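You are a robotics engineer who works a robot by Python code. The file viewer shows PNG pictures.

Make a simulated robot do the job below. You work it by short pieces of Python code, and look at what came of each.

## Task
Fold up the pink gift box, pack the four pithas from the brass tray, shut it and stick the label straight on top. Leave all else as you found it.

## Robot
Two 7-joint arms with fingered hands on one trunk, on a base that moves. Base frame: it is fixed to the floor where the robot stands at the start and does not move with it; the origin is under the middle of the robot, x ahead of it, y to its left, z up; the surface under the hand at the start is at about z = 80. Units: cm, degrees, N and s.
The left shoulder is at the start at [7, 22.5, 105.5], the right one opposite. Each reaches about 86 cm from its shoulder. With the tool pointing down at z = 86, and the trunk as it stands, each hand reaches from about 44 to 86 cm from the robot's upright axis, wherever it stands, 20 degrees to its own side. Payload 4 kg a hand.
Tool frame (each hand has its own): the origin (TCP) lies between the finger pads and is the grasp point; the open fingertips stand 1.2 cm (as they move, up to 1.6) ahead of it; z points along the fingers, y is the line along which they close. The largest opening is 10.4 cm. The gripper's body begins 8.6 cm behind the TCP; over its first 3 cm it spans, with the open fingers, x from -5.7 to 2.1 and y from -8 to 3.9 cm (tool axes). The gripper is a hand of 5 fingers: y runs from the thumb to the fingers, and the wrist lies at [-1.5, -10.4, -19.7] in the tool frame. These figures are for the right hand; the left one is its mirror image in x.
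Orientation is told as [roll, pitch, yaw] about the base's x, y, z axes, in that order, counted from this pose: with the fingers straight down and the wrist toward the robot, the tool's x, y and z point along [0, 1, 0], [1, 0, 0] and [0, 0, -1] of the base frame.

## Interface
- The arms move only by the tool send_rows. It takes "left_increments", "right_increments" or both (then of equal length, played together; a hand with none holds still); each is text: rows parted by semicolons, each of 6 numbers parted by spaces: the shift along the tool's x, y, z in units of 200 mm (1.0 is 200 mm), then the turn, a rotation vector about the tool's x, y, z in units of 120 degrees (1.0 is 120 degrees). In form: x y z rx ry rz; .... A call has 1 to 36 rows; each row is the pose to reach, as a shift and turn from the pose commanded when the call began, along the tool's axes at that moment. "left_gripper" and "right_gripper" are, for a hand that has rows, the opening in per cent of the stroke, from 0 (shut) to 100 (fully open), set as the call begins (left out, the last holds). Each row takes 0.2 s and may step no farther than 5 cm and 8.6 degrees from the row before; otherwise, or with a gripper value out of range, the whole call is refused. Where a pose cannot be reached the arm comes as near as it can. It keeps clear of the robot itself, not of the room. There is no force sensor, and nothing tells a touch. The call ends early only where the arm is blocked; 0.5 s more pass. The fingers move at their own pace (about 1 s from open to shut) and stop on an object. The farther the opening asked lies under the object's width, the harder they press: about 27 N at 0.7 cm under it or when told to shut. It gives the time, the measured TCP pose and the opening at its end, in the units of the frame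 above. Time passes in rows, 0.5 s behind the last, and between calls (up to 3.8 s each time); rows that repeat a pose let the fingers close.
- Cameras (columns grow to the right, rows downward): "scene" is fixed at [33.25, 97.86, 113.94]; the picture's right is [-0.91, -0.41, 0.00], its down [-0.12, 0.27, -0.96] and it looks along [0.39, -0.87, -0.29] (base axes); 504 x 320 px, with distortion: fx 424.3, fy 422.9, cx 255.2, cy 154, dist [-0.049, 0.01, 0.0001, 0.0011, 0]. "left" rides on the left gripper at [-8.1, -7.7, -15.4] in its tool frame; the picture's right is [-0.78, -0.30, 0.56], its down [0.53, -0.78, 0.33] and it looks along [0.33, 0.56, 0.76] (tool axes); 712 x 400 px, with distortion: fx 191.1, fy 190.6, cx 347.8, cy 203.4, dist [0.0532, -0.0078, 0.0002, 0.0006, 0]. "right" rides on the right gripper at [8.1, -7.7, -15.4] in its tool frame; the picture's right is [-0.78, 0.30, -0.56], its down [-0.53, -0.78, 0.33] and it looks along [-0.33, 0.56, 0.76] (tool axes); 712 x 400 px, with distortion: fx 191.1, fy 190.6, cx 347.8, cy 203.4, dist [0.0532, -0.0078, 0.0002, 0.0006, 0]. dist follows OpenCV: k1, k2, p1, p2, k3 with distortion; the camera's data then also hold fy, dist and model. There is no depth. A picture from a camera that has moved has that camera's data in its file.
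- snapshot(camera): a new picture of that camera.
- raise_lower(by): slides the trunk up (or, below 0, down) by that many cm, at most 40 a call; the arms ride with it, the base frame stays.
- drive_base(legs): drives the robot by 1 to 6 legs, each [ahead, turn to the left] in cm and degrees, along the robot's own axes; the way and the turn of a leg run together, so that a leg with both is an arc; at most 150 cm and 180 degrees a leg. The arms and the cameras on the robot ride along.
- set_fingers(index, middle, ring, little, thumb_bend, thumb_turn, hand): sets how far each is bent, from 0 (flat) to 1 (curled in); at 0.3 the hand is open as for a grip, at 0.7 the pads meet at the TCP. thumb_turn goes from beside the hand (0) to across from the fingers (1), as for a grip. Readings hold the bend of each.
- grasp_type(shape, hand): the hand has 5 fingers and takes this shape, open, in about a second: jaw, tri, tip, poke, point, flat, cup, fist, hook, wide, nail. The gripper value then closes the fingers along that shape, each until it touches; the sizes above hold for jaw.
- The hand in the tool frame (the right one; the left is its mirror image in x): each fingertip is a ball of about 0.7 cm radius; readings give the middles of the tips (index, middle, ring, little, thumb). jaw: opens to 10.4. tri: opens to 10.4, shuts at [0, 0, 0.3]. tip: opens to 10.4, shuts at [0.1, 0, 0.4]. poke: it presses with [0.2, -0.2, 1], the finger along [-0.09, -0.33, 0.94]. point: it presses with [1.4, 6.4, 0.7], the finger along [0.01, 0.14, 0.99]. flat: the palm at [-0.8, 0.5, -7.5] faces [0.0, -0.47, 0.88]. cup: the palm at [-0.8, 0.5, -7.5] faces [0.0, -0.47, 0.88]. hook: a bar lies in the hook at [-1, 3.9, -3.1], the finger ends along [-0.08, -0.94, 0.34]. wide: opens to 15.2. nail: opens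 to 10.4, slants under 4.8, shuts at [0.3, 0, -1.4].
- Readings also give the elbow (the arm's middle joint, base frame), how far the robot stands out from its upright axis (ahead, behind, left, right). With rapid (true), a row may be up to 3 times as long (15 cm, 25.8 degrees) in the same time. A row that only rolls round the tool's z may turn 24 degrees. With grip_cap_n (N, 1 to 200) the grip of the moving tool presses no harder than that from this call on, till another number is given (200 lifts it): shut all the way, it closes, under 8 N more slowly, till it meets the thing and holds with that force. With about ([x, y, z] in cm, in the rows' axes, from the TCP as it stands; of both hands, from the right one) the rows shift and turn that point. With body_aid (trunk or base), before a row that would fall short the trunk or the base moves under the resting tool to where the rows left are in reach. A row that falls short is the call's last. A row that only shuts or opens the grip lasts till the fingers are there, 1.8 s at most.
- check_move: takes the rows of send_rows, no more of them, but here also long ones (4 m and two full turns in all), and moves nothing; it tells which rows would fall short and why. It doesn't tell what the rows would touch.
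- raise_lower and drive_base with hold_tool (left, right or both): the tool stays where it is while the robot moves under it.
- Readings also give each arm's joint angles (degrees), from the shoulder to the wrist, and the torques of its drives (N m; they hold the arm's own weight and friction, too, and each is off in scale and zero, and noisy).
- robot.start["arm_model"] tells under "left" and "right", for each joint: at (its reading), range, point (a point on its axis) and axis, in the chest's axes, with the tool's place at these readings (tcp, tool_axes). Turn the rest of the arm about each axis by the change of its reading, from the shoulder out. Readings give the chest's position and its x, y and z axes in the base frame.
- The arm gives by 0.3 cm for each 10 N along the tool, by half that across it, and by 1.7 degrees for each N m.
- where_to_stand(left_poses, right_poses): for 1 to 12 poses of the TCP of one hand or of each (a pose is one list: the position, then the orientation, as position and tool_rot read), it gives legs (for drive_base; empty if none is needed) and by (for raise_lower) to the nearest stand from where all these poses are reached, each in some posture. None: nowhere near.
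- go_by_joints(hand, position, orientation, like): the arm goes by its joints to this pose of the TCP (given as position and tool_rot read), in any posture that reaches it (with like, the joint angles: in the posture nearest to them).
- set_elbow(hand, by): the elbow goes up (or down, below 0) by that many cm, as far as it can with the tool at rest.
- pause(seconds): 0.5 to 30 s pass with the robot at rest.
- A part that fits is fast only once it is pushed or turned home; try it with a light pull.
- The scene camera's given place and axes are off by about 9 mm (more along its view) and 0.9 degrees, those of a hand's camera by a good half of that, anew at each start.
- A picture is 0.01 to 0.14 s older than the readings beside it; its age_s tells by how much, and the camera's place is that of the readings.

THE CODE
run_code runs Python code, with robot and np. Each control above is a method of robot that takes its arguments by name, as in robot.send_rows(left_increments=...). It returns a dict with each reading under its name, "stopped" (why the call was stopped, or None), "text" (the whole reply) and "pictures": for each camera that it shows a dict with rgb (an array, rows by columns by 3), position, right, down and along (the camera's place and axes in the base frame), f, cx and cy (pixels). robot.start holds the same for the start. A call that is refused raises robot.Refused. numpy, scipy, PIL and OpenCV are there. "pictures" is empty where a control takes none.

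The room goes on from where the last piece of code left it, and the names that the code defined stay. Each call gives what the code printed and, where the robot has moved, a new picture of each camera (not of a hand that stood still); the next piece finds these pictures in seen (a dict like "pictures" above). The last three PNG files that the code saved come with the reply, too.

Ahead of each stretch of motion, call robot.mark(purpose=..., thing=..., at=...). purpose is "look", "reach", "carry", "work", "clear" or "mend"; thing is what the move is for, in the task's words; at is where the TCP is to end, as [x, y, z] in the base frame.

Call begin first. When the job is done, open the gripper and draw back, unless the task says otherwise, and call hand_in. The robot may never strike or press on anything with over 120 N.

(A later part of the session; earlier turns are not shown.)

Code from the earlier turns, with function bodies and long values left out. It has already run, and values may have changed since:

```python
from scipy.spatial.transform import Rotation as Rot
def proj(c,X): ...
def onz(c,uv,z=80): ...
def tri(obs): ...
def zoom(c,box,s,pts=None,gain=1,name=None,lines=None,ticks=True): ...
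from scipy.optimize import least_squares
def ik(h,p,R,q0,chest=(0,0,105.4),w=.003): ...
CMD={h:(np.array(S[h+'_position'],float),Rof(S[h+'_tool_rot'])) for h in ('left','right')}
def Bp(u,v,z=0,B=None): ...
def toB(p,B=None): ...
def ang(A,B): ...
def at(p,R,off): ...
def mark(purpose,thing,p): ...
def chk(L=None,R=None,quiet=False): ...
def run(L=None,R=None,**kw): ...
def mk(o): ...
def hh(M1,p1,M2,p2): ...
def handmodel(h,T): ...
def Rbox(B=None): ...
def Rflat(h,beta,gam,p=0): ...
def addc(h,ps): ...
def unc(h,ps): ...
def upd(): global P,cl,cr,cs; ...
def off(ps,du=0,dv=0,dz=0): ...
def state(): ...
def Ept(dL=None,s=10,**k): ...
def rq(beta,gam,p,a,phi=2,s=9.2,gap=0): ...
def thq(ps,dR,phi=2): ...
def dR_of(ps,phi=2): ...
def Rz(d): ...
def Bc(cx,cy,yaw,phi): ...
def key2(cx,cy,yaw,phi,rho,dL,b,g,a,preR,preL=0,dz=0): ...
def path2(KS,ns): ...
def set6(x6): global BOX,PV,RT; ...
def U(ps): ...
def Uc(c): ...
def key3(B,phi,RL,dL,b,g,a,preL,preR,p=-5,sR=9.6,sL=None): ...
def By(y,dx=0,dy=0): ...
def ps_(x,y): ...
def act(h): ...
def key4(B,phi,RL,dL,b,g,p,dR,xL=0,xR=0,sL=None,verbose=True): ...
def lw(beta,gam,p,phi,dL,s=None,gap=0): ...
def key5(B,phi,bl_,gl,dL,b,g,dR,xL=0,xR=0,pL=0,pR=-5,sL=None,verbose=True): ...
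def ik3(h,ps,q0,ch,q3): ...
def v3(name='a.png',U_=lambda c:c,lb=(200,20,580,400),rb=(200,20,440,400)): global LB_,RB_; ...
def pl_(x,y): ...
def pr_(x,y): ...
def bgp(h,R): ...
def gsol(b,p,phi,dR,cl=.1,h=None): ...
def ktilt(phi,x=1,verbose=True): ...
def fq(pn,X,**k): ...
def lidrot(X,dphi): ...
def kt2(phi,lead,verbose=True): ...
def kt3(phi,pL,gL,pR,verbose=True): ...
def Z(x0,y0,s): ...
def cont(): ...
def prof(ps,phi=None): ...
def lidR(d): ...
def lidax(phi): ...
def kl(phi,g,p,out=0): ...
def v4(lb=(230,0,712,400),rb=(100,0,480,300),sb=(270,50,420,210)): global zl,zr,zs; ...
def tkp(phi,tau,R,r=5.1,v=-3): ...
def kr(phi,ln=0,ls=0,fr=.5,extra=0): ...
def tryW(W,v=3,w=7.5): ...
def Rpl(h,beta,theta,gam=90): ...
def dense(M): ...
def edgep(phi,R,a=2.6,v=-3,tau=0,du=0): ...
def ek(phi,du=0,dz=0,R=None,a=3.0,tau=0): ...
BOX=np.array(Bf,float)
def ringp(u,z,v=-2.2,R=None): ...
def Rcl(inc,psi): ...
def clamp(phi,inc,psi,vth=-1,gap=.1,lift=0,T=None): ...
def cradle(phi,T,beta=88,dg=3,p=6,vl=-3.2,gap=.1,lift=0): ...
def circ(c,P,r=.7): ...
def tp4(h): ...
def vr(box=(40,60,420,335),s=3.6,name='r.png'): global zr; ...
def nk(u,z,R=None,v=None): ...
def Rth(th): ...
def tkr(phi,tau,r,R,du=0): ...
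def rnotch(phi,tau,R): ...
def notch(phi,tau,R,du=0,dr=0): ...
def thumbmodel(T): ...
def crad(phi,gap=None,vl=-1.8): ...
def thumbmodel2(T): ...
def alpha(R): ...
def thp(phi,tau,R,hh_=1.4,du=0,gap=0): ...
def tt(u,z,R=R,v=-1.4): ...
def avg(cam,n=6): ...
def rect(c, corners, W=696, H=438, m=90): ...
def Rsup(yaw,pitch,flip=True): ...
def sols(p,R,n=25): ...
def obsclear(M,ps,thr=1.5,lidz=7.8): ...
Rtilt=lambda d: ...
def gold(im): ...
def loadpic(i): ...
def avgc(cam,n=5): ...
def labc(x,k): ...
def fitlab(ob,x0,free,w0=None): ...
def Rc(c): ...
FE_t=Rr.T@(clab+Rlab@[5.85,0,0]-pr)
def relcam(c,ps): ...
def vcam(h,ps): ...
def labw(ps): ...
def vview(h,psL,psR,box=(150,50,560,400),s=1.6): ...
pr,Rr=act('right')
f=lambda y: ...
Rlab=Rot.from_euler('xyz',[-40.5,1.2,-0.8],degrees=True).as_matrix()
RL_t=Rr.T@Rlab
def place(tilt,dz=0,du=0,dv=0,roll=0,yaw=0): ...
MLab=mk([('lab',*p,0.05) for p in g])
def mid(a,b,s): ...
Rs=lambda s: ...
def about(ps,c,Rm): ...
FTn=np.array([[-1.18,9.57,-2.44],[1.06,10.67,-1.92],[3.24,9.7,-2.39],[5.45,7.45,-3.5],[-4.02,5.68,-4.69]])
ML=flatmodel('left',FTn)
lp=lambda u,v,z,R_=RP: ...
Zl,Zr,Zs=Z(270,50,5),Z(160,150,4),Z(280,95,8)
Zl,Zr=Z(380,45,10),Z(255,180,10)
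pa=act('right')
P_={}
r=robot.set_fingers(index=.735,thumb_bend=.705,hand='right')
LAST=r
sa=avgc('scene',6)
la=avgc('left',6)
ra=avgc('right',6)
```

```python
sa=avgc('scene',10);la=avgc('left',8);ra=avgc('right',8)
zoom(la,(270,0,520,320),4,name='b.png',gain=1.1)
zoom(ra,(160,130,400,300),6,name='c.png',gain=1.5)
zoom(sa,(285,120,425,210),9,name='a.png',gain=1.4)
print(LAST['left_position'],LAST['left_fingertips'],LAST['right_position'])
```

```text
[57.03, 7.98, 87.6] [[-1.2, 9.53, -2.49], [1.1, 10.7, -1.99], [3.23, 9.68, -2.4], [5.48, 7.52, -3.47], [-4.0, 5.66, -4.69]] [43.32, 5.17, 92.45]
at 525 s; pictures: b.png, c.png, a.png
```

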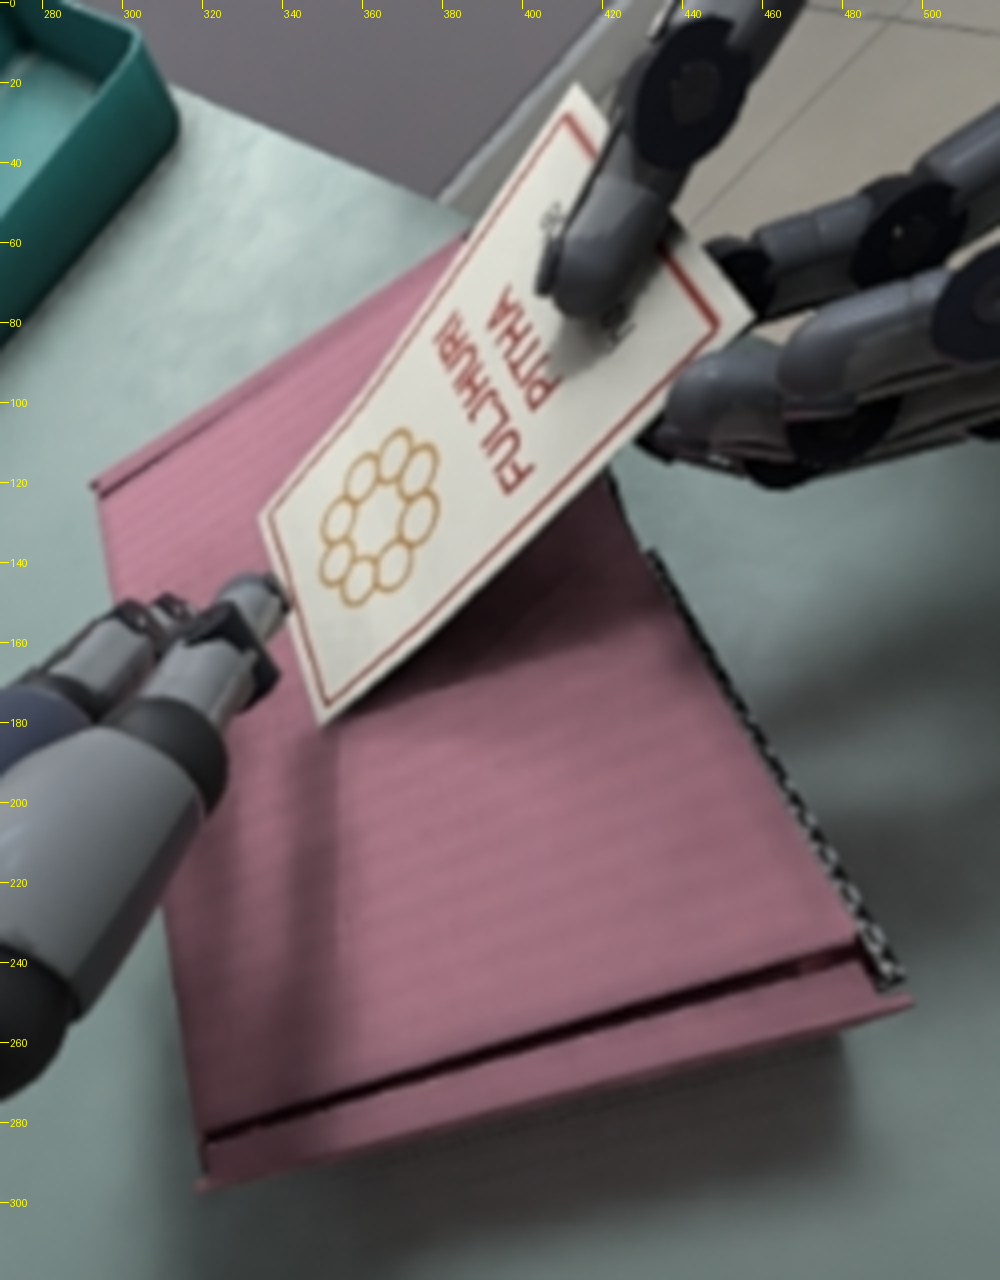

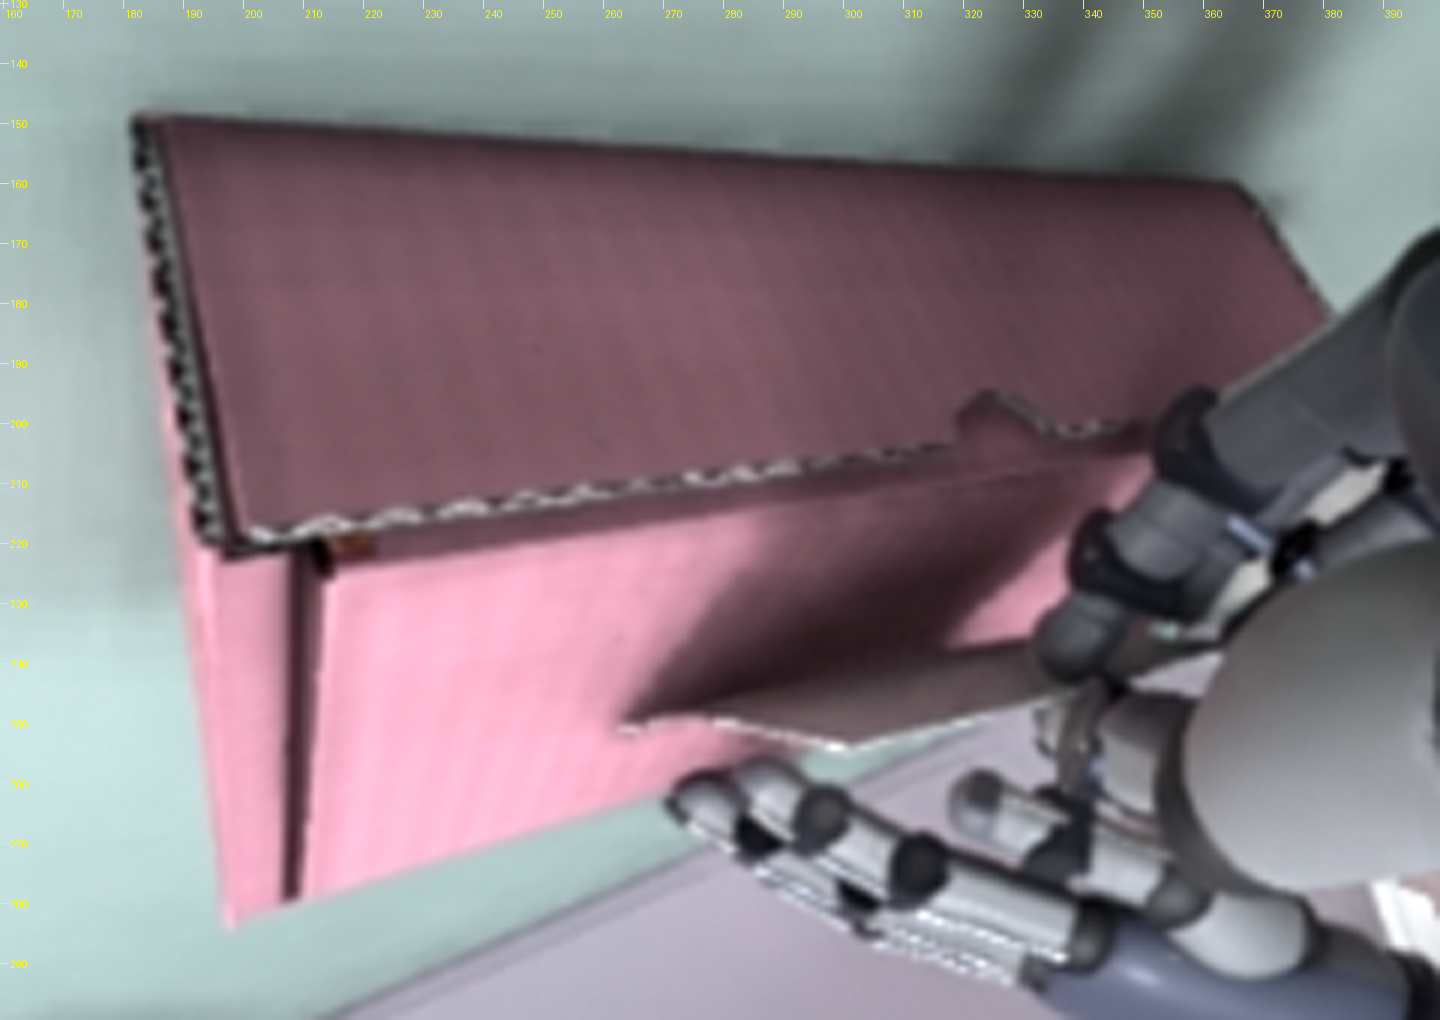

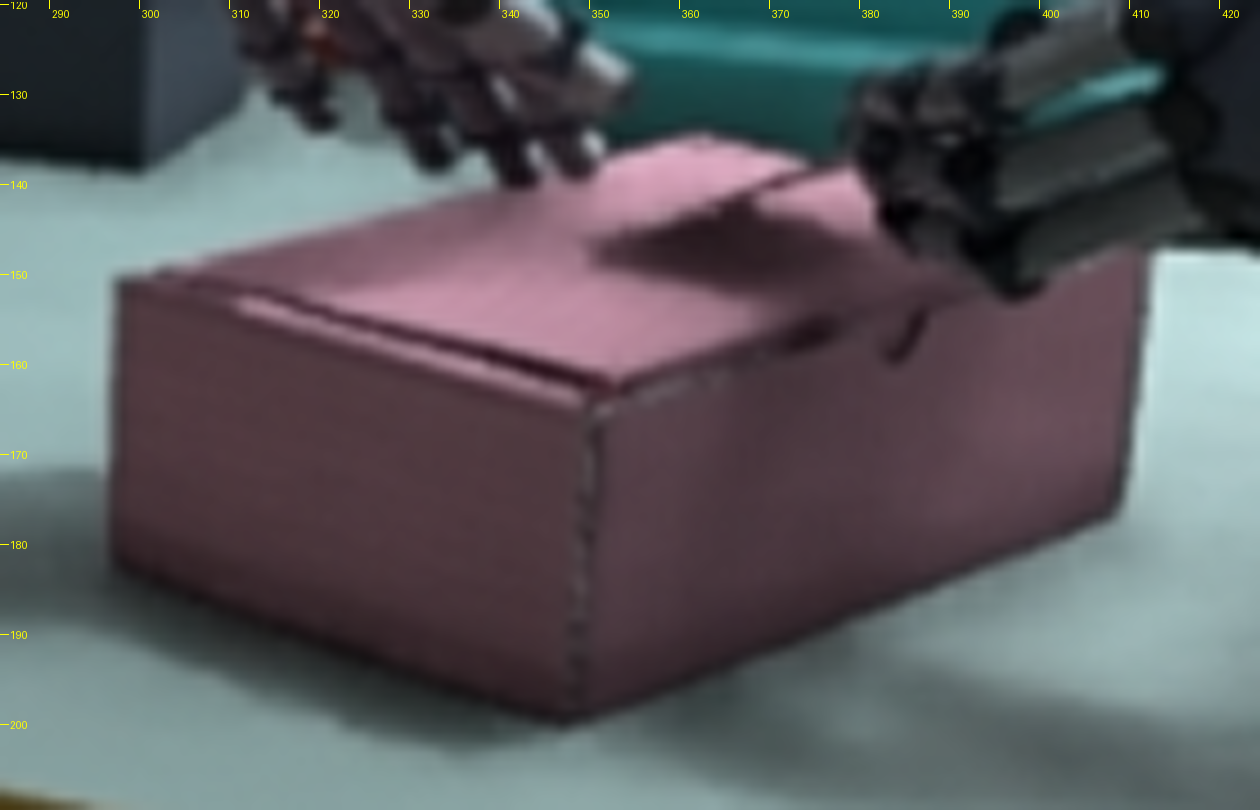

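```python
Zl,Zr,Zs=Z(270,0,4),Z(160,130,6),Z(285,120,9)
BC={'br':(7.34,-11.75,7.65),'bl':(7.34,11.77,7.65),'fl':(-7.32,11.8,7.62),'fr':(-7.3,-11.76,7.65),'bl0':(7.34,11.77,0),'fl0':(-7.3,11.8,0),'fr0':(-7.3,-11.76,0)}
def fitbox(ob,free=range(6)):
    free=list(free)
    def W(y,k):
        x=np.zeros(6);x[free]=y;return Bp(*(x[:3]+Rot.from_euler('xyz',x[3:],degrees=True).apply(BC[k])))
    s=least_squares(lambda y:np.concatenate([proj(c,W(y,k))-p for c,k,p in ob]),np.zeros(len(free)),loss='soft_l1')
    print('box',s.x.round(2),np.linalg.norm(s.fun.reshape(-1,2),axis=1).round(1));return s.x
obx=[(la,'br',Zl(90,484)),(la,'bl',Zl(197,1190)),(la,'fl',Zl(915,1003)),(ra,'br',Zr(228,930)),(ra,'fr',Zr(192,547)),(ra,'fr0',Zr(130,117)),(sa,'bl',Zs(115,277)),(sa,'bl0',Zs(110,562)),(sa,'fl',Zs(585,408)),(sa,'fl0',Zs(572,722)),(sa,'fr0',Zs(1118,515)),(sa,'br',Zs(703,133))]
fitbox(obx);fitbox(obx,[0,1,5]);fitbox(obx[:3],[0,1,5])
pa=act('right')
for k,a,b in(('fr',Zl(257,513),Zr(618,730)),('nr',Zl(577,82),Zr(845,750)),('nl',Zl(755,317),Zr(1235,648))):
    X,e=tri([(la,a),(ra,b)]);print(k,toB(X).round(2),'tool',(pa[1].T@(X-pa[0])).round(2),e)
for z in(7.9,8.3,8.7):print('fl',toB(onz(la,Zl(320,727),79.92+z)).round(2))
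```

```text
box [-1.46  0.35  0.1   0.03  0.16  2.08] [0.6 0.8 1.3 1.8 1.5 1.2 0.9 0.8 0.5 0.7 1.2 2.2]
box [-1.4   0.34  2.19] [0.3 1.  1.8 2.1 1.3 1.6 0.6 0.8 0.4 1.1 0.9 2.4]
box [-1.45  0.41  2.02] [0.2 1.  0.4]
fr [ 0.15 -5.26  8.13] tool [ 5.03 -2.47 10.29] [array([0.5, 0.4]), array([-0.3,  0.6])]
nr [-10.12  -5.81  13.07] tool [ 3.8  -3.76 -0.98] [array([-0.1, -0.1]), array([ 0.1, -0.2])]
nl [-10.28   1.62  13.18] tool [-1.86  1.04 -0.73] [array([-4.3, -0.9]), array([ 1.8, -1.8])]
fl [-0.09  2.29  7.9 ]
fl [-0.23  2.54  8.3 ]
fl [-0.36  2.79  8.7 ]
at 525 s; pictures: none, as the robot has not moved
```

```python
Cw={'fr':Bp(0.15,-5.26,8.13),'nr':Bp(-10.12,-5.81,13.07),'nl':Bp(-10.4,1.8,13.05),'fl':Bp(-0.18,2.45,8.15)}
c0=Bp(-1.45,0.38,0);BOX[0],BOX[1],BOX[3]=float(c0[0]),float(c0[1]),BOX[3]+2.05;print(BOX)
for k in Cw: print(k,toB(Cw[k]).round(2))
def setlab(Cw,pa):
    global RL_t,FE_t,MLab
    d=(Cw['fr']+Cw['fl']-Cw['nr']-Cw['nl']);d/=np.linalg.norm(d);w=Cw['fl']-Cw['fr']+Cw['nl']-Cw['nr'];w-=d*(w@d);w/=np.linalg.norm(w)
    RL_t=pa[1].T@np.c_[d,w,np.cross(d,w)];FE_t=pa[1].T@((Cw['fr']+Cw['fl'])/2-pa[0])
    g=np.array([FE_t+RL_t@[a,b,0] for a in np.linspace(-11.5,0,9) for b in np.linspace(-3.9,3.9,7)]);MLab=mk([('lab',*p,0.05) for p in g])
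    print(Rot.from_matrix(Rbox().T@pa[1]@RL_t).as_euler('xyz',degrees=True).round(1),FE_t)
setlab(Cw,pa)
MR=handmodel('right',np.array(LAST['right_fingertips']))
cR=CMD['right'];dR=cR[0]-pa[0];print(dR)
HOV=place(23,dz=2.9,du=-.05);H=(HOV[0]+dR,HOV[1])
RP=Rflat('left',82,80,35)
lp=lambda u,v,z,R_=RP:addc('left',at(Bp(u,v,z),R_,FTn[1]))
cL=CMD['left'];print(toB(cL[0]+cL[1]@FTn[1]))
R1_=(cR[0]+Rbox()@[0.6,0,1.7],mid(cR,H,.6)[1])
R2_=(cR[0]+Rbox()@[1.1,0,2.4],mid(cR,H,.8)[1])
KS=[(off(cL,dz=-.25),R1_),(lp(7.3,-1.6,11.6),R2_),(lp(8.2,-.6,13.6),H)]
Lp,Rp=path2(KS,[3,2.5,3])
chk(Lp,Rp)
for a,b in zip(Lp,Rp):
    b_=(b[0]-dR,b[1]);a_=unc('left',a)
    print(toB(a_[0]+a_[1]@FTn[1]).round(1),toB(b_[0]+b_[1]@FE_t).round(2),toB(b_[0]).round(1),hh(ML,a_,MR,b_),hh(ML,a_,MLab,b_)[:2],obsclear(ML,a_,6))
lid=[Bp(a,b,z) for a,b,z in[(-7.05,-10.6,8.05),(-7.05,10.6,8.05),(6.9,10.6,7.8),(6.9,-10.6,7.8),(-7.05,-10.6,8.05)]]
vview('left',unc('left',Lp[-1]),HOV,(200,0,560,350),2.5).save('a.png')
```

```text
[ 50.94   2.21  79.92 -24.83]
fr [ 1.4  -5.69  8.13]
nr [-8.89 -5.88 13.07]
nl [-8.89  1.74 13.05]
fl [1.34 2.02 8.15]
[ 0.5 25.6  1.3] [ 2.13  0.07 10.35]
[-0.1   0.15 -0.04]
[ 6.22 -2.65  7.79]
9 rows: every row is in reach
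[ 6.1 -2.7  7.9] [ 1.51 -1.83  8.52] [-8.  -0.5 12.8] (7.2, np.str_('th'), np.str_('th')) (1.5, np.str_('idx')) {'box-mid': -0.6}
[ 6.1 -2.7  7.8] [ 1.77 -1.89  9.25] [-7.8 -0.5 13.5] (7.0, np.str_('th'), np.str_('mid')) (1.1, np.str_('th')) {'box-mid': -0.7}
[ 6.1 -2.7  7.7] [ 2.03 -1.94  9.98] [-7.6 -0.5 14.1] (6.9, np.str_('th'), np.str_('mid')) (0.4, np.str_('th')) {'box-mid': -0.7}
[ 6.5 -2.3  9.1] [ 2.27 -1.97 10.4 ] [-7.4 -0.5 14.5] (6.9, np.str_('th'), np.str_('mid')) (1.3, np.str_('idx')) {'box-mid': 0.6}
[ 7.1 -1.8 10.9] [ 2.51 -1.99 10.75] [-7.1 -0.5 14.8] (7.1, np.str_('th'), np.str_('ring')) (1.8, np.str_('idx')) {'shelf-wrist': 5.0, 'box-mid': 2.4}
[ 7.5 -1.4 12. ] [ 3.29 -2.   10.86] [-6.4 -0.5 14.9] (6.8, np.str_('th'), np.str_('ring')) (2.1, np.str_('idx')) {'shelf-wrist': 3.9, 'box-mid': 3.5}
[ 7.8 -1.  12.8] [ 4.46 -2.   10.78] [-5.2 -0.5 14.8] (6.1, np.str_('th'), np.str_('ring')) (2.4, np.str_('idx')) {'shelf-wrist': 3.1, 'box-mid': 4.3}
[ 8.1 -0.7 13.3] [ 5.34 -2.   10.73] [-4.3 -0.5 14.7] (5.7, np.str_('th'), np.str_('ring')) (2.8, np.str_('idx')) {'shelf-wrist': 2.5, 'box-mid': 4.9}
[ 8.2 -0.6 13.6] [ 5.75 -2.   10.7 ] [-3.9 -0.5 14.6] (5.5, np.str_('th'), np.str_('ring')) (2.9, np.str_('idx')) {'shelf-wrist': 2.2, 'box-mid': 5.2}
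at 525 s; pictures: scene, a.png
```

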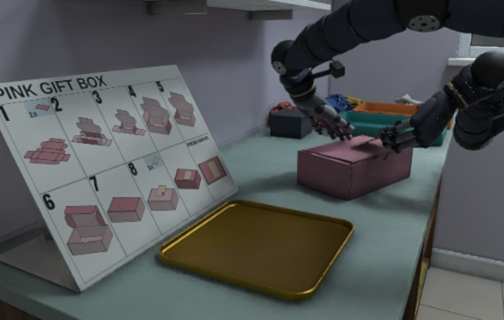

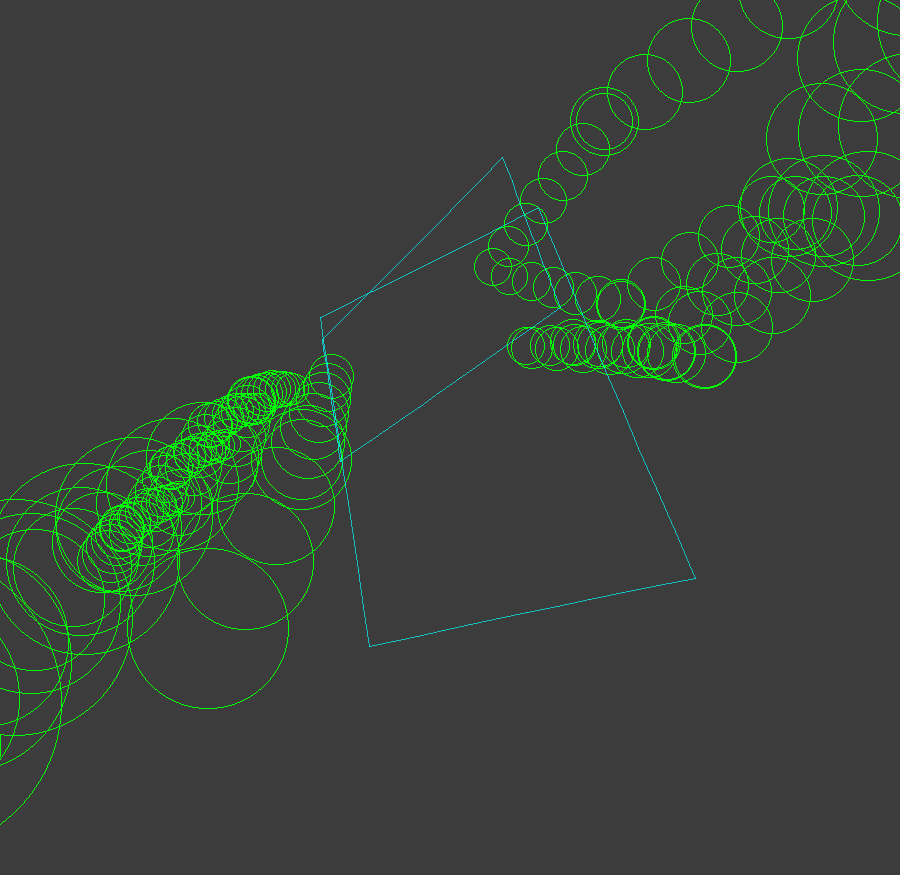

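```python
RW=Rflat('left',70,83,30)
R1_=(cR[0]+Rbox()@[0.45,0,1.3],mid(cR,H,.5)[1])
R2_=(cR[0]+Rbox()@[1.1,0,2.2],mid(cR,H,.8)[1])
KS=[(off(cL,dz=-.2),R1_),(lp(7.6,-1.8,11.5,mid(cL,(cL[0],RW),.45)[1]),R2_),(lp(9.6,-.6,13.2,RW),H)]
Lp,Rp=path2(KS,[2.5,2.5,3])
for a,b in zip(Lp,Rp):
    b_=(b[0]-dR,b[1]);a_=unc('left',a)
    print(toB(a_[0]+a_[1]@FTn[1]).round(1),toB(b_[0]+b_[1]@FE_t).round(2),hh(ML,a_,MR,b_)[0],hh(ML,a_,MLab,b_)[:2],obsclear(ML,a_,6))
assert min(hh(ML,unc('left',a),MLab,(b[0]-dR,b[1]))[0] for a,b in zip(Lp,Rp))>.6
mark('mend','label',HOV[0])
r=run(Lp,Rp)
upd();sa=avgc('scene',6);la=avgc('left',6);ra=avgc('right',6)
LW=labw(act('right'))
zoom(sa,(285,100,425,210),9,name='a.png',gain=1.4)
zoom(la,(300,30,520,310),5,name='b.png',gain=1.1,lines=[lid])
zoom(ra,(160,130,400,300),6,name='c.png',gain=1.3)
```

```text
[ 6.1 -2.7  7.9] [ 1.49 -1.83  8.47] 7.3 (1.6, np.str_('idx')) {'box-mid': -0.6}
[ 6.1 -2.7  7.8] [ 1.72 -1.88  9.11] 7.1 (1.3, np.str_('th')) {'box-mid': -0.7}
[ 6.1 -2.7  7.9] [ 1.95 -1.93  9.72] 6.9 (0.8, np.str_('th')) {'box-mid': -0.6}
[ 6.8 -2.3  9.5] [ 2.24 -1.96 10.16] 7.0 (1.5, np.str_('idx')) {'box-mid': 1.0}
[ 7.4 -1.9 11.1] [ 2.53 -1.99 10.59] 7.1 (2.2, np.str_('idx')) {'shelf-wrist': 5.8, 'box-mid': 2.6}
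[ 8.1 -1.5 11.9] [ 3.43 -2.   10.7 ] 6.7 (2.4, np.str_('idx')) {'shelf-wrist': 5.6, 'box-mid': 3.5}
[ 8.8 -1.1 12.5] [ 4.54 -2.   10.7 ] 6.2 (2.5, np.str_('idx')) {'shelf-wrist': 5.6, 'box-mid': 4.3}
[ 9.4 -0.8 13. ] [ 5.36 -2.   10.7 ] 5.8 (2.7, np.str_('idx')) {'shelf-wrist': 5.6, 'box-mid': 4.8}
[ 9.6 -0.6 13.2] [ 5.75 -2.   10.7 ] 5.6 (2.8, np.str_('idx')) {'shelf-wrist': 5.6, 'box-mid': 5.1}
t 527.7 chest [-2.06, 0.01, 114.71]
left pos [58.45  8.52 91.7 ] err [-0.15  0.15  0.2 ] rot err [-0.13 -0.46  0.2 ] open 9.61 flat elbow [35.92, 32.42, 120.42]
   q [102.7, 20.3, -123.9, 60.2, -26.4, 61.9, 107.3] tq [19.06, -1.68, 6.11, -2.37, 0.71, 0.0, 0.13]
   bend [0.0, 0.0, 0.01, 0.0, 0.7, 0.0] tips [[-1.2, 9.53, -2.49], [1.12, 10.58, -1.78], [3.23, 9.68, -2.4], [5.44, 7.54, -3.58], [-4.0, 5.66, -4.69]]
   tips in box [[7.13, -0.31, 14.09], [9.59, -0.35, 13.13], [11.22, 1.33, 13.57], [12.5, 4.19, 14.59], [3.26, 2.15, 16.67]]
right pos [47.22  3.4  94.5 ] err [ 0.15 -0.19 -0.02] rot err [-0.04  0.03 -0.24] open 0.0 fingers elbow [29.08, -21.18, 91.88]
   q [45.1, 1.0, -66.1, 115.4, -2.8, -108.0, -63.1] tq [10.74, -3.5, 4.81, 3.22, -0.59, 0.89, -0.11]
   bend [0.71, 0.6, 0.62, 0.62, 0.73, 1.0] tips [[0.47, 0.51, 0.24], [-1.12, 2.08, 0.4], [-2.86, 1.85, 0.03], [-4.31, 1.98, -1.24], [-0.39, -0.13, 0.0]]
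   tips in box [[-3.81, -0.5, 13.85], [-3.68, 1.73, 13.68], [-3.72, 2.89, 15.05], [-4.74, 4.06, 16.2], [-3.79, -0.28, 14.92]]
at 528 s; pictures: scene, right, left, a.png, b.png, c.png
```

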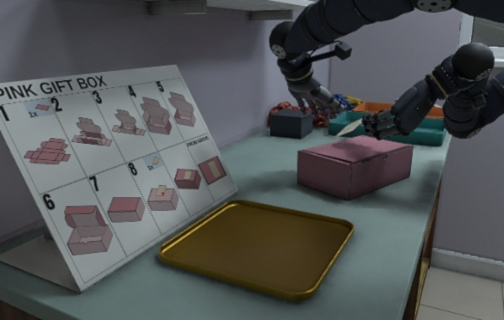

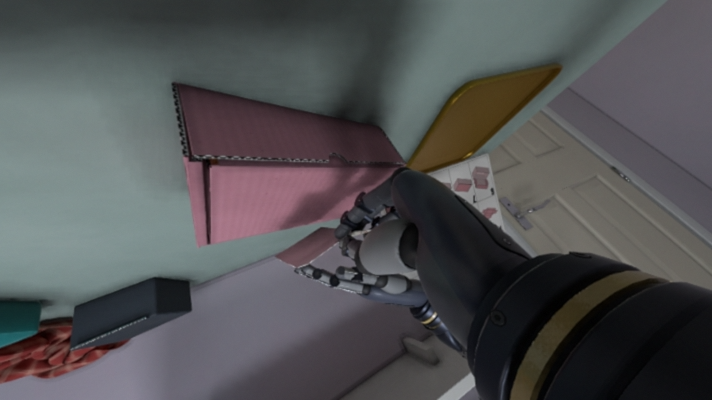

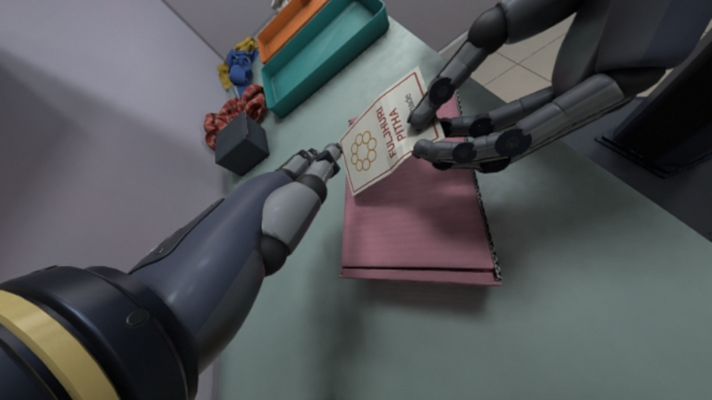

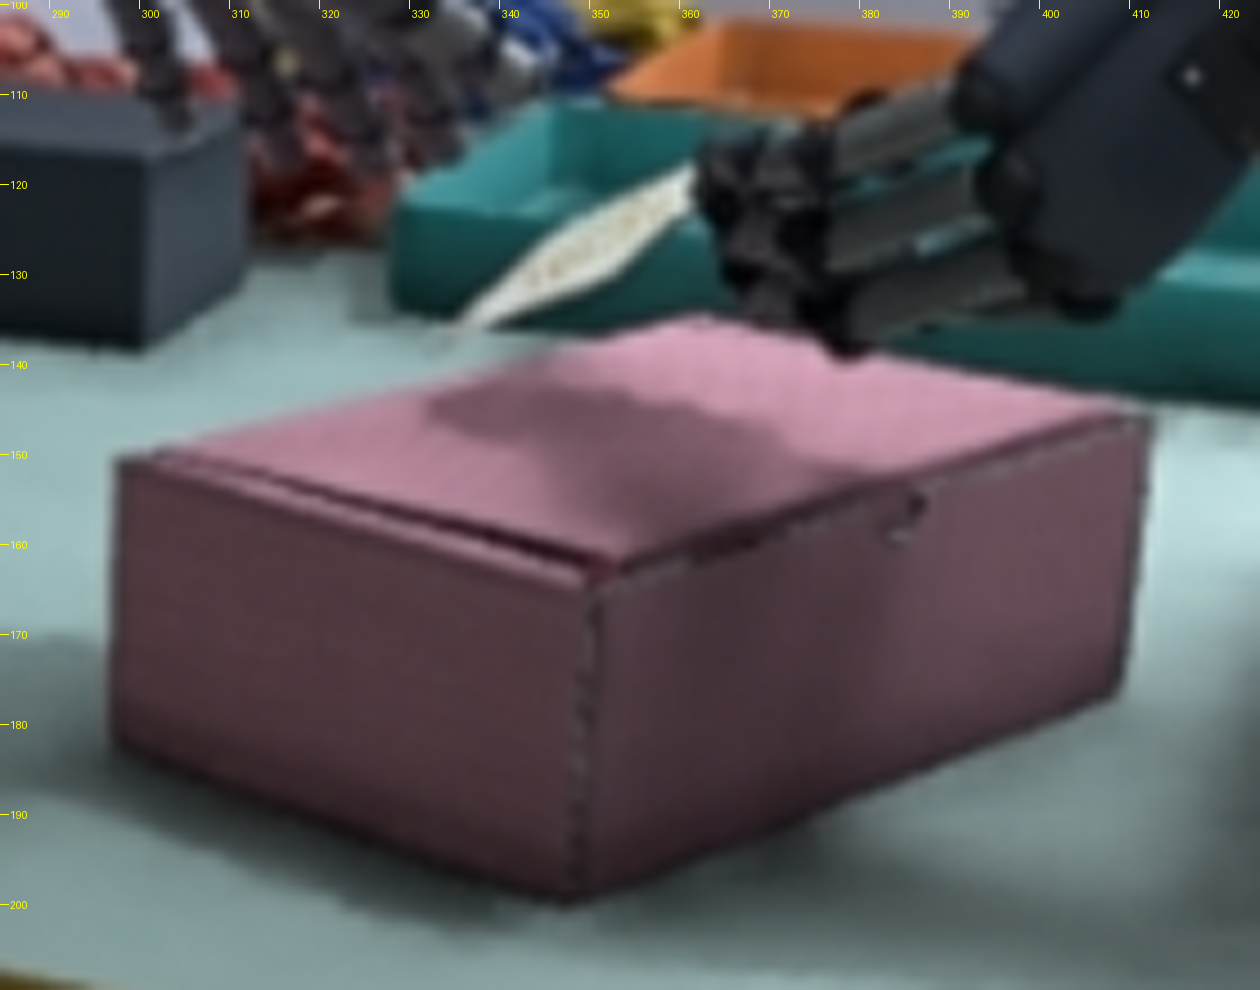

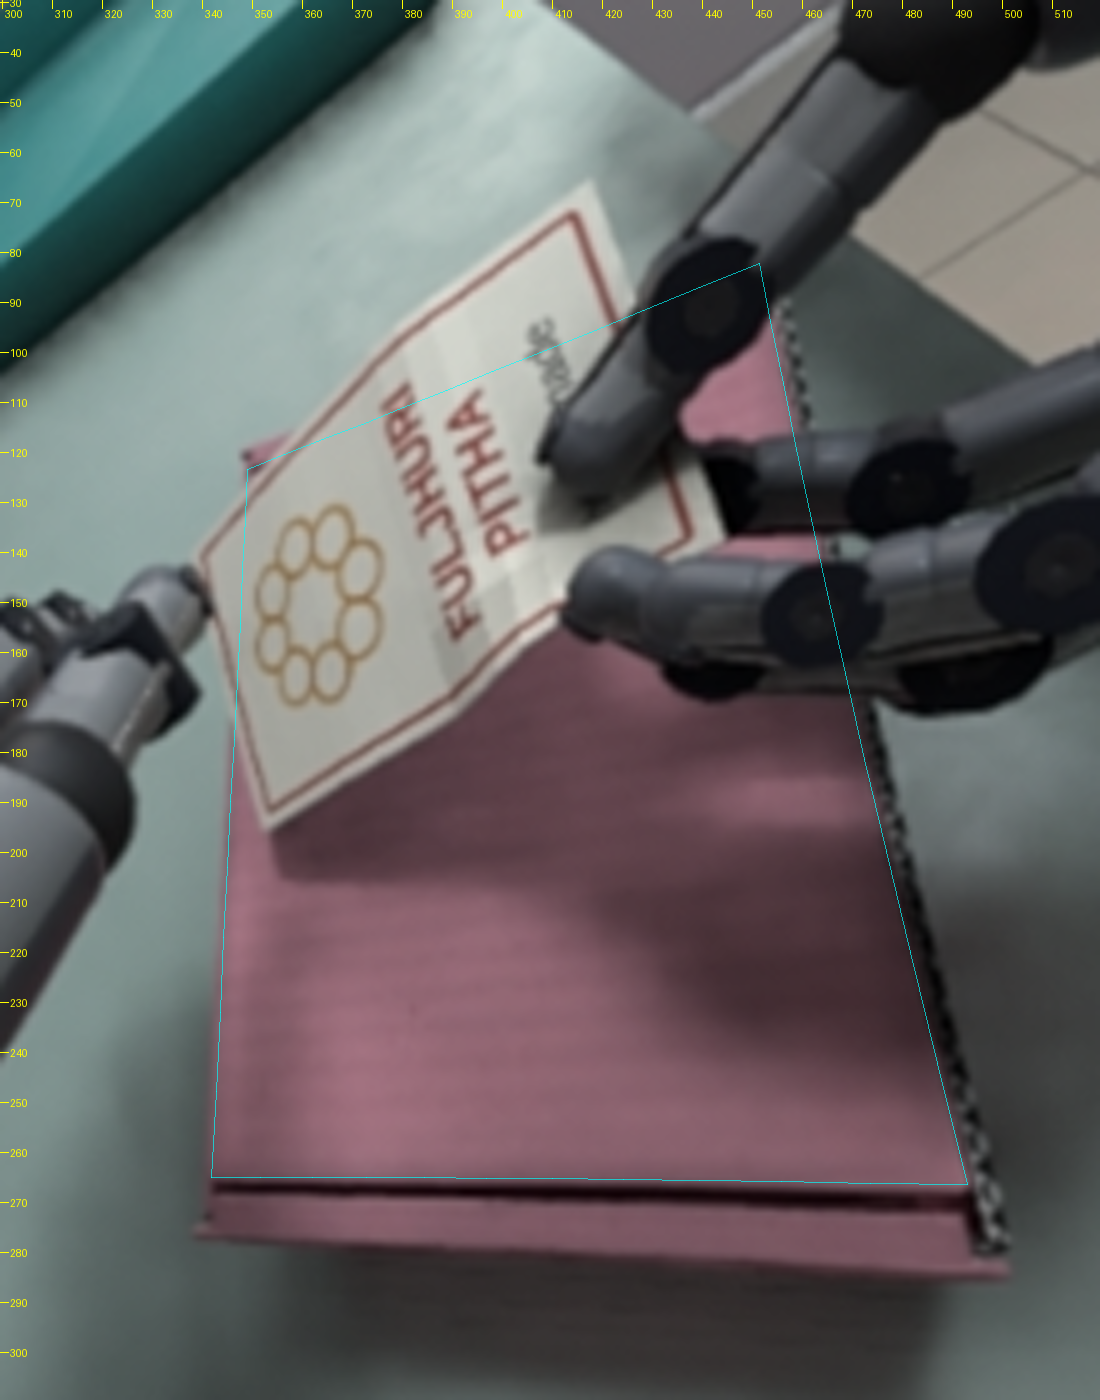

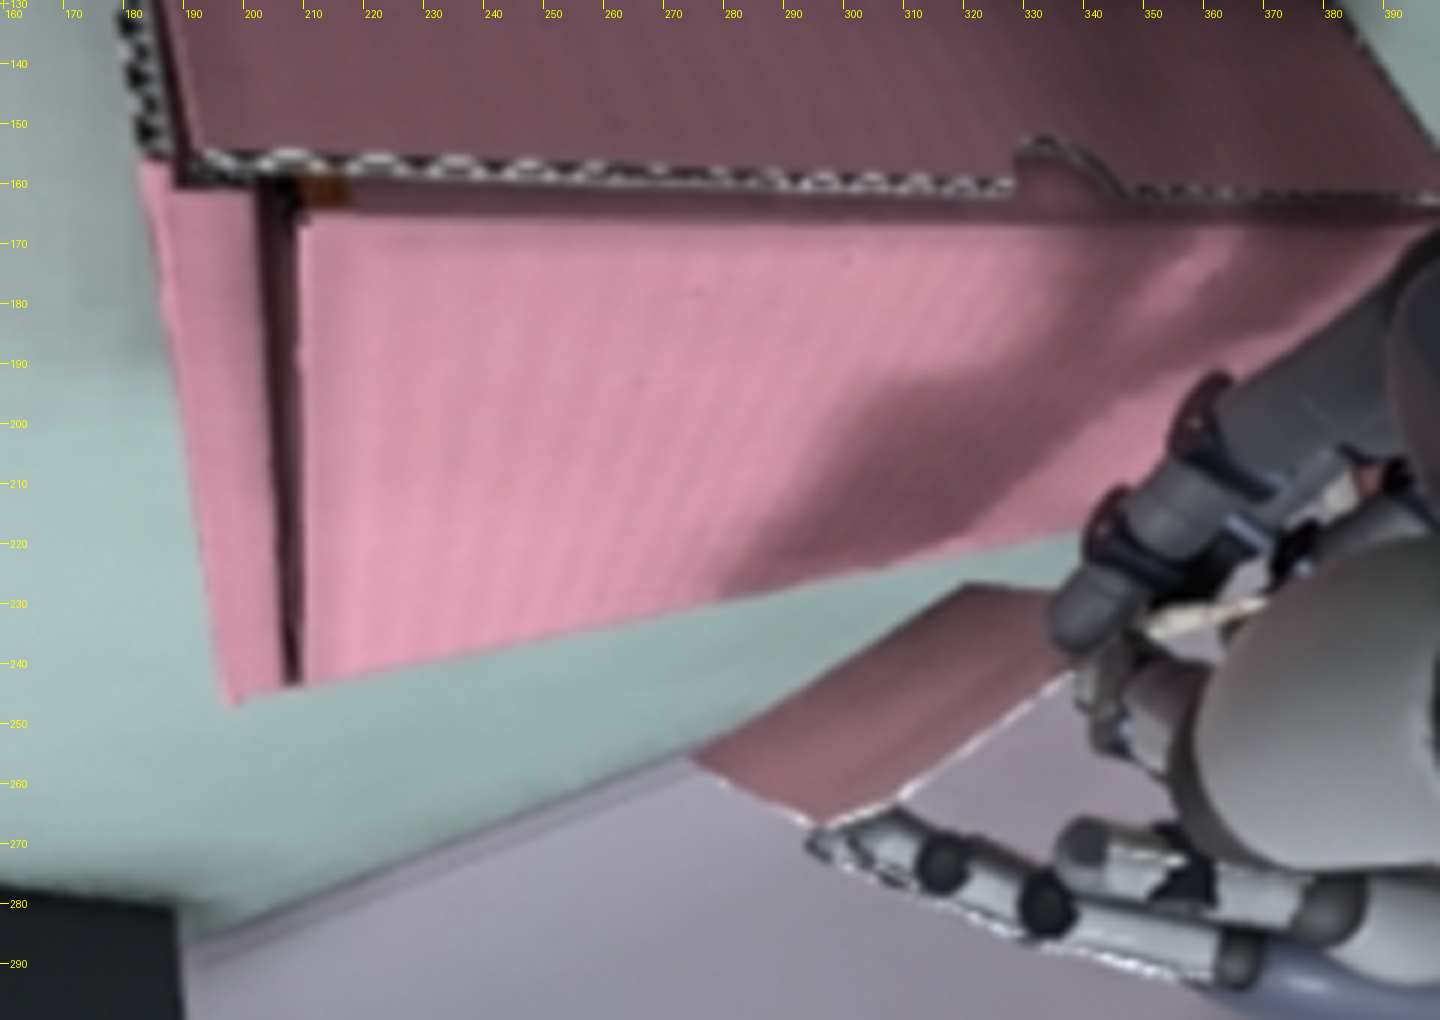

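```python
Zl,Zr,Zs=Z(300,30,5),Z(160,130,6),Z(285,100,9)
obx=[(la,'br',Zl(241,447)),(la,'bl',Zl(192,1238)),(la,'fl',Zl(1012,1280)),(ra,'br',Zr(228,708)),(ra,'fr',Zr(138,160)),(sa,'bl',Zs(115,458)),(sa,'bl0',Zs(110,742)),(sa,'fl',Zs(585,588)),(sa,'fl0',Zs(572,908)),(sa,'fr0',Zs(1120,695)),(sa,'fr',Zs(1155,415)),(sa,'br',Zs(703,313))]
fitbox(obx);fitbox(obx,[0,1,5]);fitbox(obx[:3],[0,1,5])
pa=act('right');Cw={}
for k,a,b in(('fl',Zl(263,833),Zr(965,582)),('fr',Zl(190,558),Zr(690,760)),('nr',Zl(592,178),Zr(895,800)),('nl',Zl(738,548),Zr(1275,600))):
    X,e=tri([(la,a),(ra,b)]);Cw[k]=X;print(k,toB(X).round(2),'tool',(pa[1].T@(X-pa[0])).round(2),e,((proj(sa,X)-[285,100]+.5)*9).round(0))
print([np.linalg.norm(Cw[a]-Cw[b]).round(2) for a,b in(('fl','fr'),('nl','nr'),('fl','nl'),('fr','nr'))])
zoom(la,(325,55,460,205),9,name='b.png',gain=1.2)
zoom(ra,(265,210,385,290),11,name='c.png',gain=1.5)
```

```text
box [-0.09 -0.07 -0.    0.18 -0.07 -0.12] [0.5 2.5 3.2 0.7 1.2 0.8 0.4 0.8 0.4 0.5 0.4 1.6]
box [-0.11 -0.09 -0.21] [0.7 2.6 3.  0.6 1.6 0.6 0.3 0.7 0.4 0.7 0.3 1.5]
box [-0.06  0.13 -0.21] [0.7 0.8 0.3]
fl [5.24 2.7  9.11] tool [-0.38  4.43 10.17] [array([-0.2, -0.2]), array([ 0.1, -0.2])] [416. 355.]
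fr [ 6.57 -4.47 11.26] tool [ 3.42 -2.11 10.95] [array([-0.3, -0.4]), array([ 0.2, -0.5])] [554. 228.]
nr [-4.02 -5.08 15.74] tool [ 2.74 -3.85 -0.42] [array([-0. , -0.1]), array([ 0. , -0.1])] [920. 119.]
nl [-5.18  2.23 14.71] tool [-1.91  1.93 -1.3 ] [array([-1.9, -1.1]), array([ 0.9, -1.2])] [784. 205.]
[np.float64(7.6), np.float64(7.47), np.float64(11.84), np.float64(11.52)]
at 528 s; pictures: b.png, c.png
```

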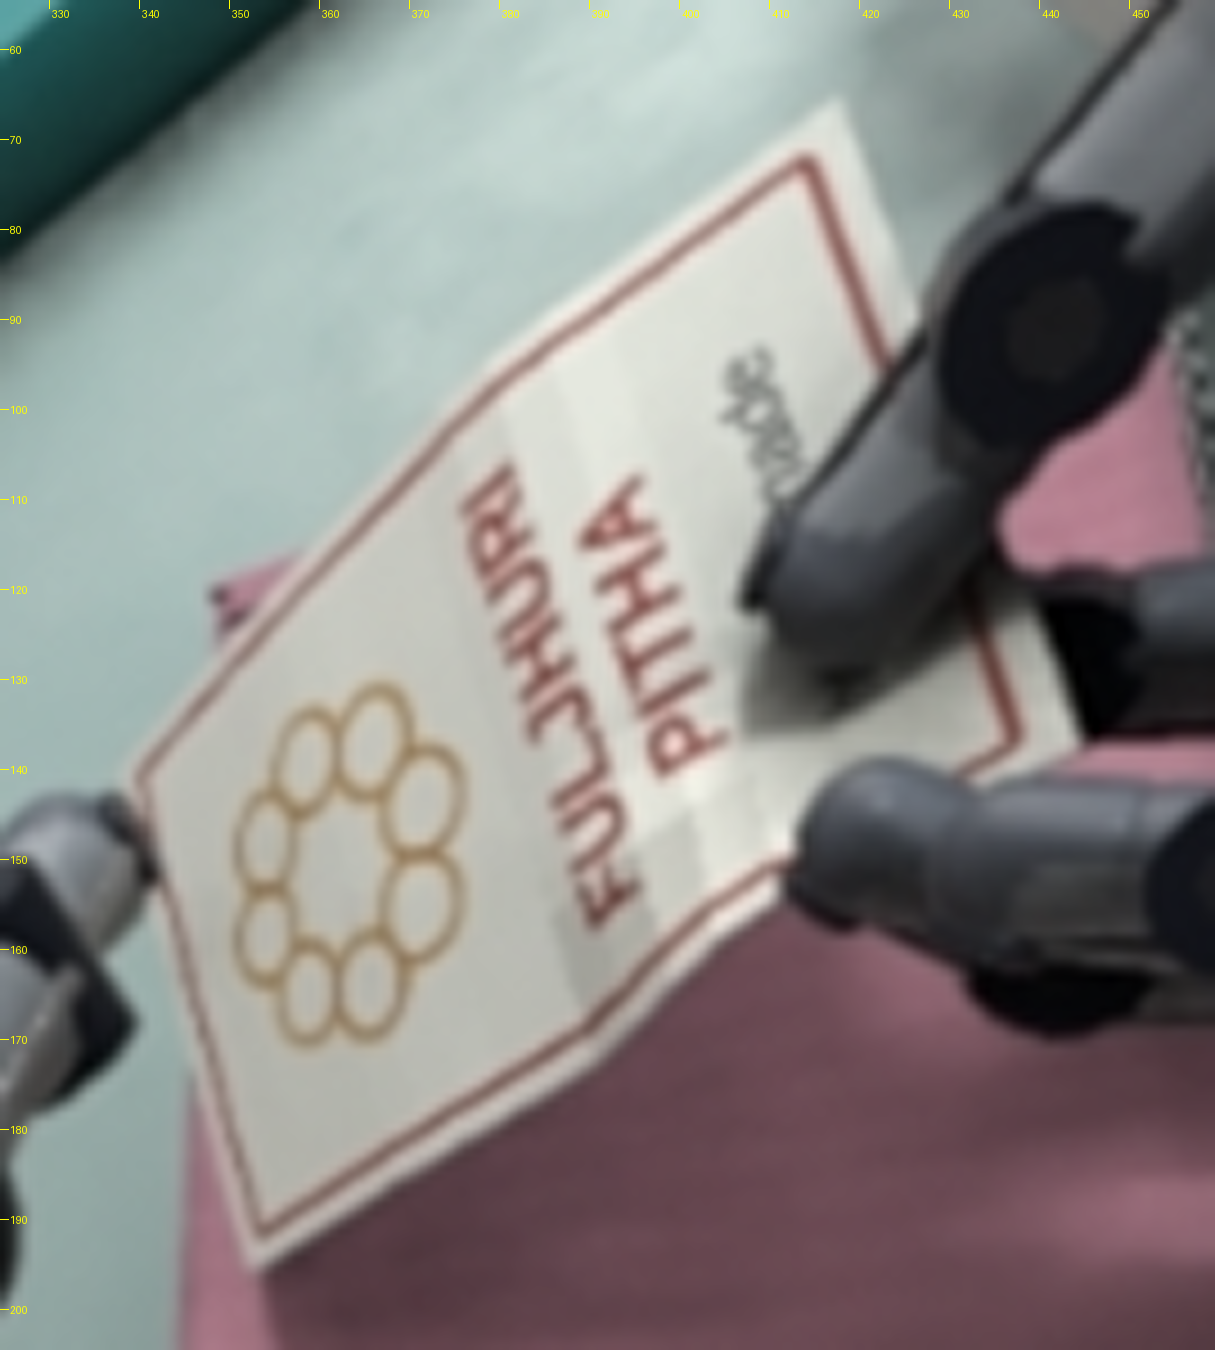

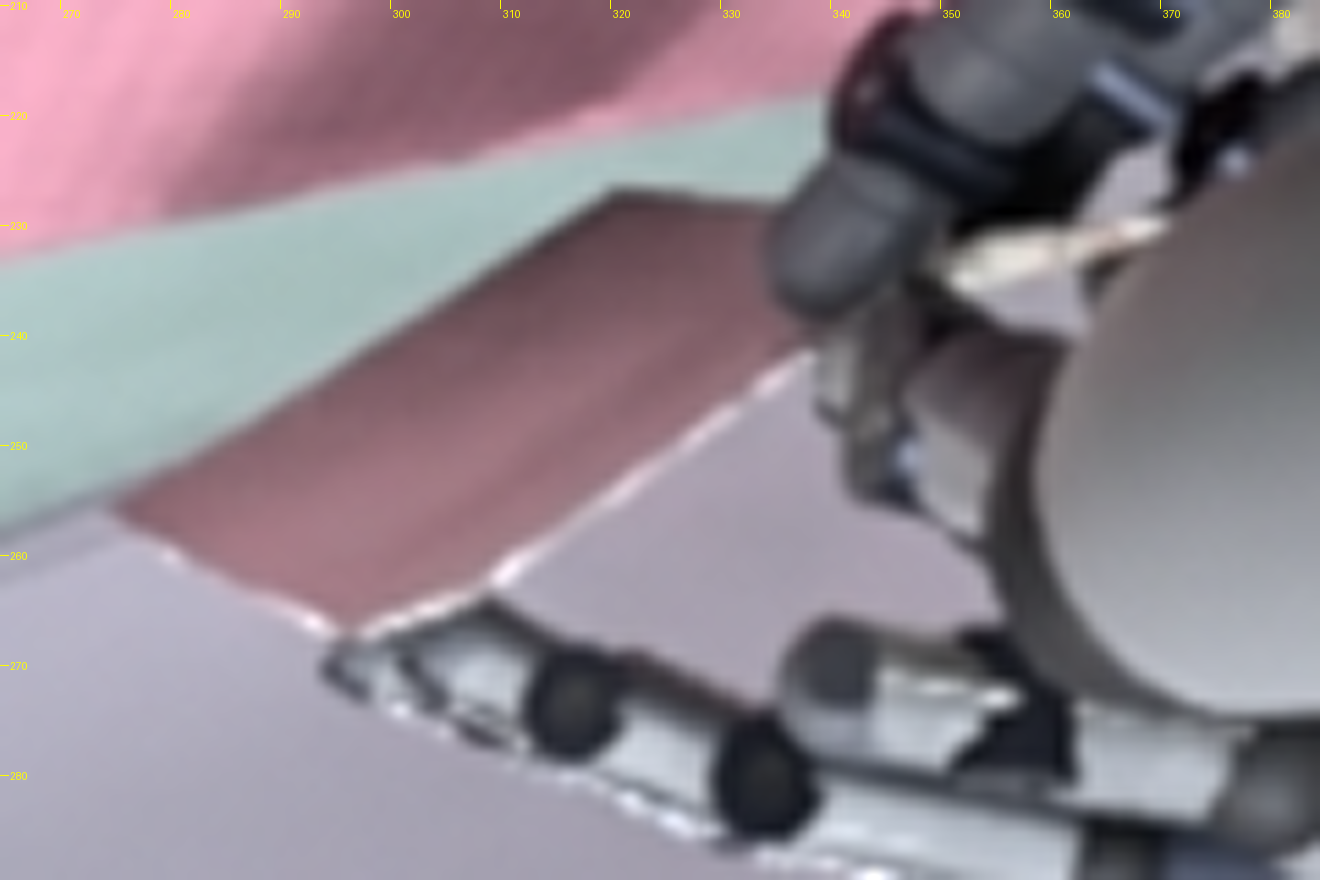

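```python
Bo=[52.06,1.22,79.92,-26.88];R1h=Rbox(Bo)@Rot.from_euler('y',18,degrees=True).as_matrix()@(Rr.T@Rlab).T;p1h=np.array([48.48,2.61,93.51])
for nm,p in(('mid pip',(-7.9,2.9,11.45)),('idx pip',(-7.6,-0.5,12.5))): print(nm,R1h.T@(Bp(*p,B=Bo)-p1h))
Zl9,Zr11=Z(325,55,9),Z(265,210,11)
for k,a,b in(('fl',Zl9(252,1275),Zr11(612,185)),('fr',Zl9(116,772),Zr11(105,510)),('nr',Zl9(840,95),Zr11(490,592))):
    X,e=tri([(la,a),(ra,b)]);Cw[k]=X;print(k,toB(X).round(2),e)
def setlab(Cw,pa):
    global RL_t,FE_t,MLab
    w=Cw['fl']-Cw['fr'];w/=np.linalg.norm(w);d=(Cw['fr']+Cw['fl']-Cw['nr']-Cw['nl']);d/=np.linalg.norm(d);print('skew',np.degrees(d@w).round(1));d-=w*(w@d);d/=np.linalg.norm(d)
    RL_t=pa[1].T@np.c_[d,w,np.cross(d,w)];FE_t=pa[1].T@((Cw['fr']+Cw['fl'])/2-pa[0])
    g=np.array([FE_t+RL_t@[a,b,0] for a in np.linspace(-11.5,0,9) for b in np.linspace(-3.9,3.9,7)]);MLab=mk([('lab',*p,0.05) for p in g])
    print(Rot.from_matrix(Rbox().T@pa[1]@RL_t).as_euler('xyz',degrees=True).round(1),FE_t)
setlab(Cw,pa)
Tr=np.array(LAST['right_fingertips']);MR=handmodel('right',Tr)
KN={'mid':np.array([-1.05,4.1,-2.9]),'idx':np.array([0.7,2.2,-3.0]),'idxmcp':np.array([0.9,2.6,-7.4])}
for k in KN: print(k,toB(pa[0]+pa[1]@KN[k]).round(1),((proj(sa,pa[0]+pa[1]@KN[k]-[0,0,1.])-[285,100]+.5)*9).round(0))
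qr=np.array(LAST['right_joint angles']);ch=np.array(LAST['chest position'])
for t in(16,18,20,22,24):
    ps=place(t,du=-.05,dz=.1);q,e=ik('right',*ps,qr,chest=ch)
    print(t,toB(ps[0]).round(1),{k:toB(ps[0]+ps[1]@KN[k]).round(1).tolist() for k in KN},q.round(0),round(e,2),ang(ps[1],pa[1]).round(1))
```

```text
mid pip [-0.65  4.58 -3.25]
idx pip [ 1.21  1.54 -3.41]
fl [5.23 2.69 9.07] [array([-0.3, -0.3]), array([ 0.2, -0.3])]
fr [ 6.56 -4.55 11.25] [array([-0. , -0.1]), array([ 0. , -0.1])]
nr [-4.01 -5.06 15.78] [array([-0.1, -0.2]), array([ 0.1, -0.2])]
skew 0.4
[-18.4  25.7   2.2] [ 1.58  1.15 10.55]
mid [-7.3  3.  13. ] [830. 339.]
idx [-7.3  0.4 13.3] [895. 311.]
idxmcp [-11.7   0.6  13.9] [1060.  318.]
16 [-4.5 -1.1 10.9] {'mid': [-7.1, 3.2, 10.0], 'idx': [-7.5, 0.7, 9.5], 'idxmcp': [-11.9, 1.4, 9.5]} [ 38.   5. -77. 114. -26. -97. -43.] 0.0 21.6
18 [-4.4 -1.1 11.2] {'mid': [-7.0, 3.2, 10.4], 'idx': [-7.4, 0.7, 9.9], 'idxmcp': [-11.8, 1.4, 10.1]} [ 38.   5. -75. 115. -24. -98. -44.] 0.0 20.8
20 [-4.3 -1.1 11.6] {'mid': [-6.9, 3.2, 10.9], 'idx': [-7.4, 0.7, 10.4], 'idxmcp': [-11.7, 1.4, 10.7]} [ 38.   5. -73. 115. -22. -98. -45.] 0.0 20.2
22 [-4.2 -1.1 11.9] {'mid': [-6.8, 3.2, 11.3], 'idx': [-7.3, 0.7, 10.8], 'idxmcp': [-11.6, 1.4, 11.4]} [ 38.   4. -72. 116. -20. -99. -46.] 0.0 19.7
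24 [-4.  -1.1 12.3] {'mid': [-6.7, 3.2, 11.7], 'idx': [-7.2, 0.7, 11.3], 'idxmcp': [-11.5, 1.4, 12.0]} [  38.    4.  -70.  116.  -18. -100.  -47.] 0.0 19.5
at 528 s; pictures: none, as the robot has not moved
```

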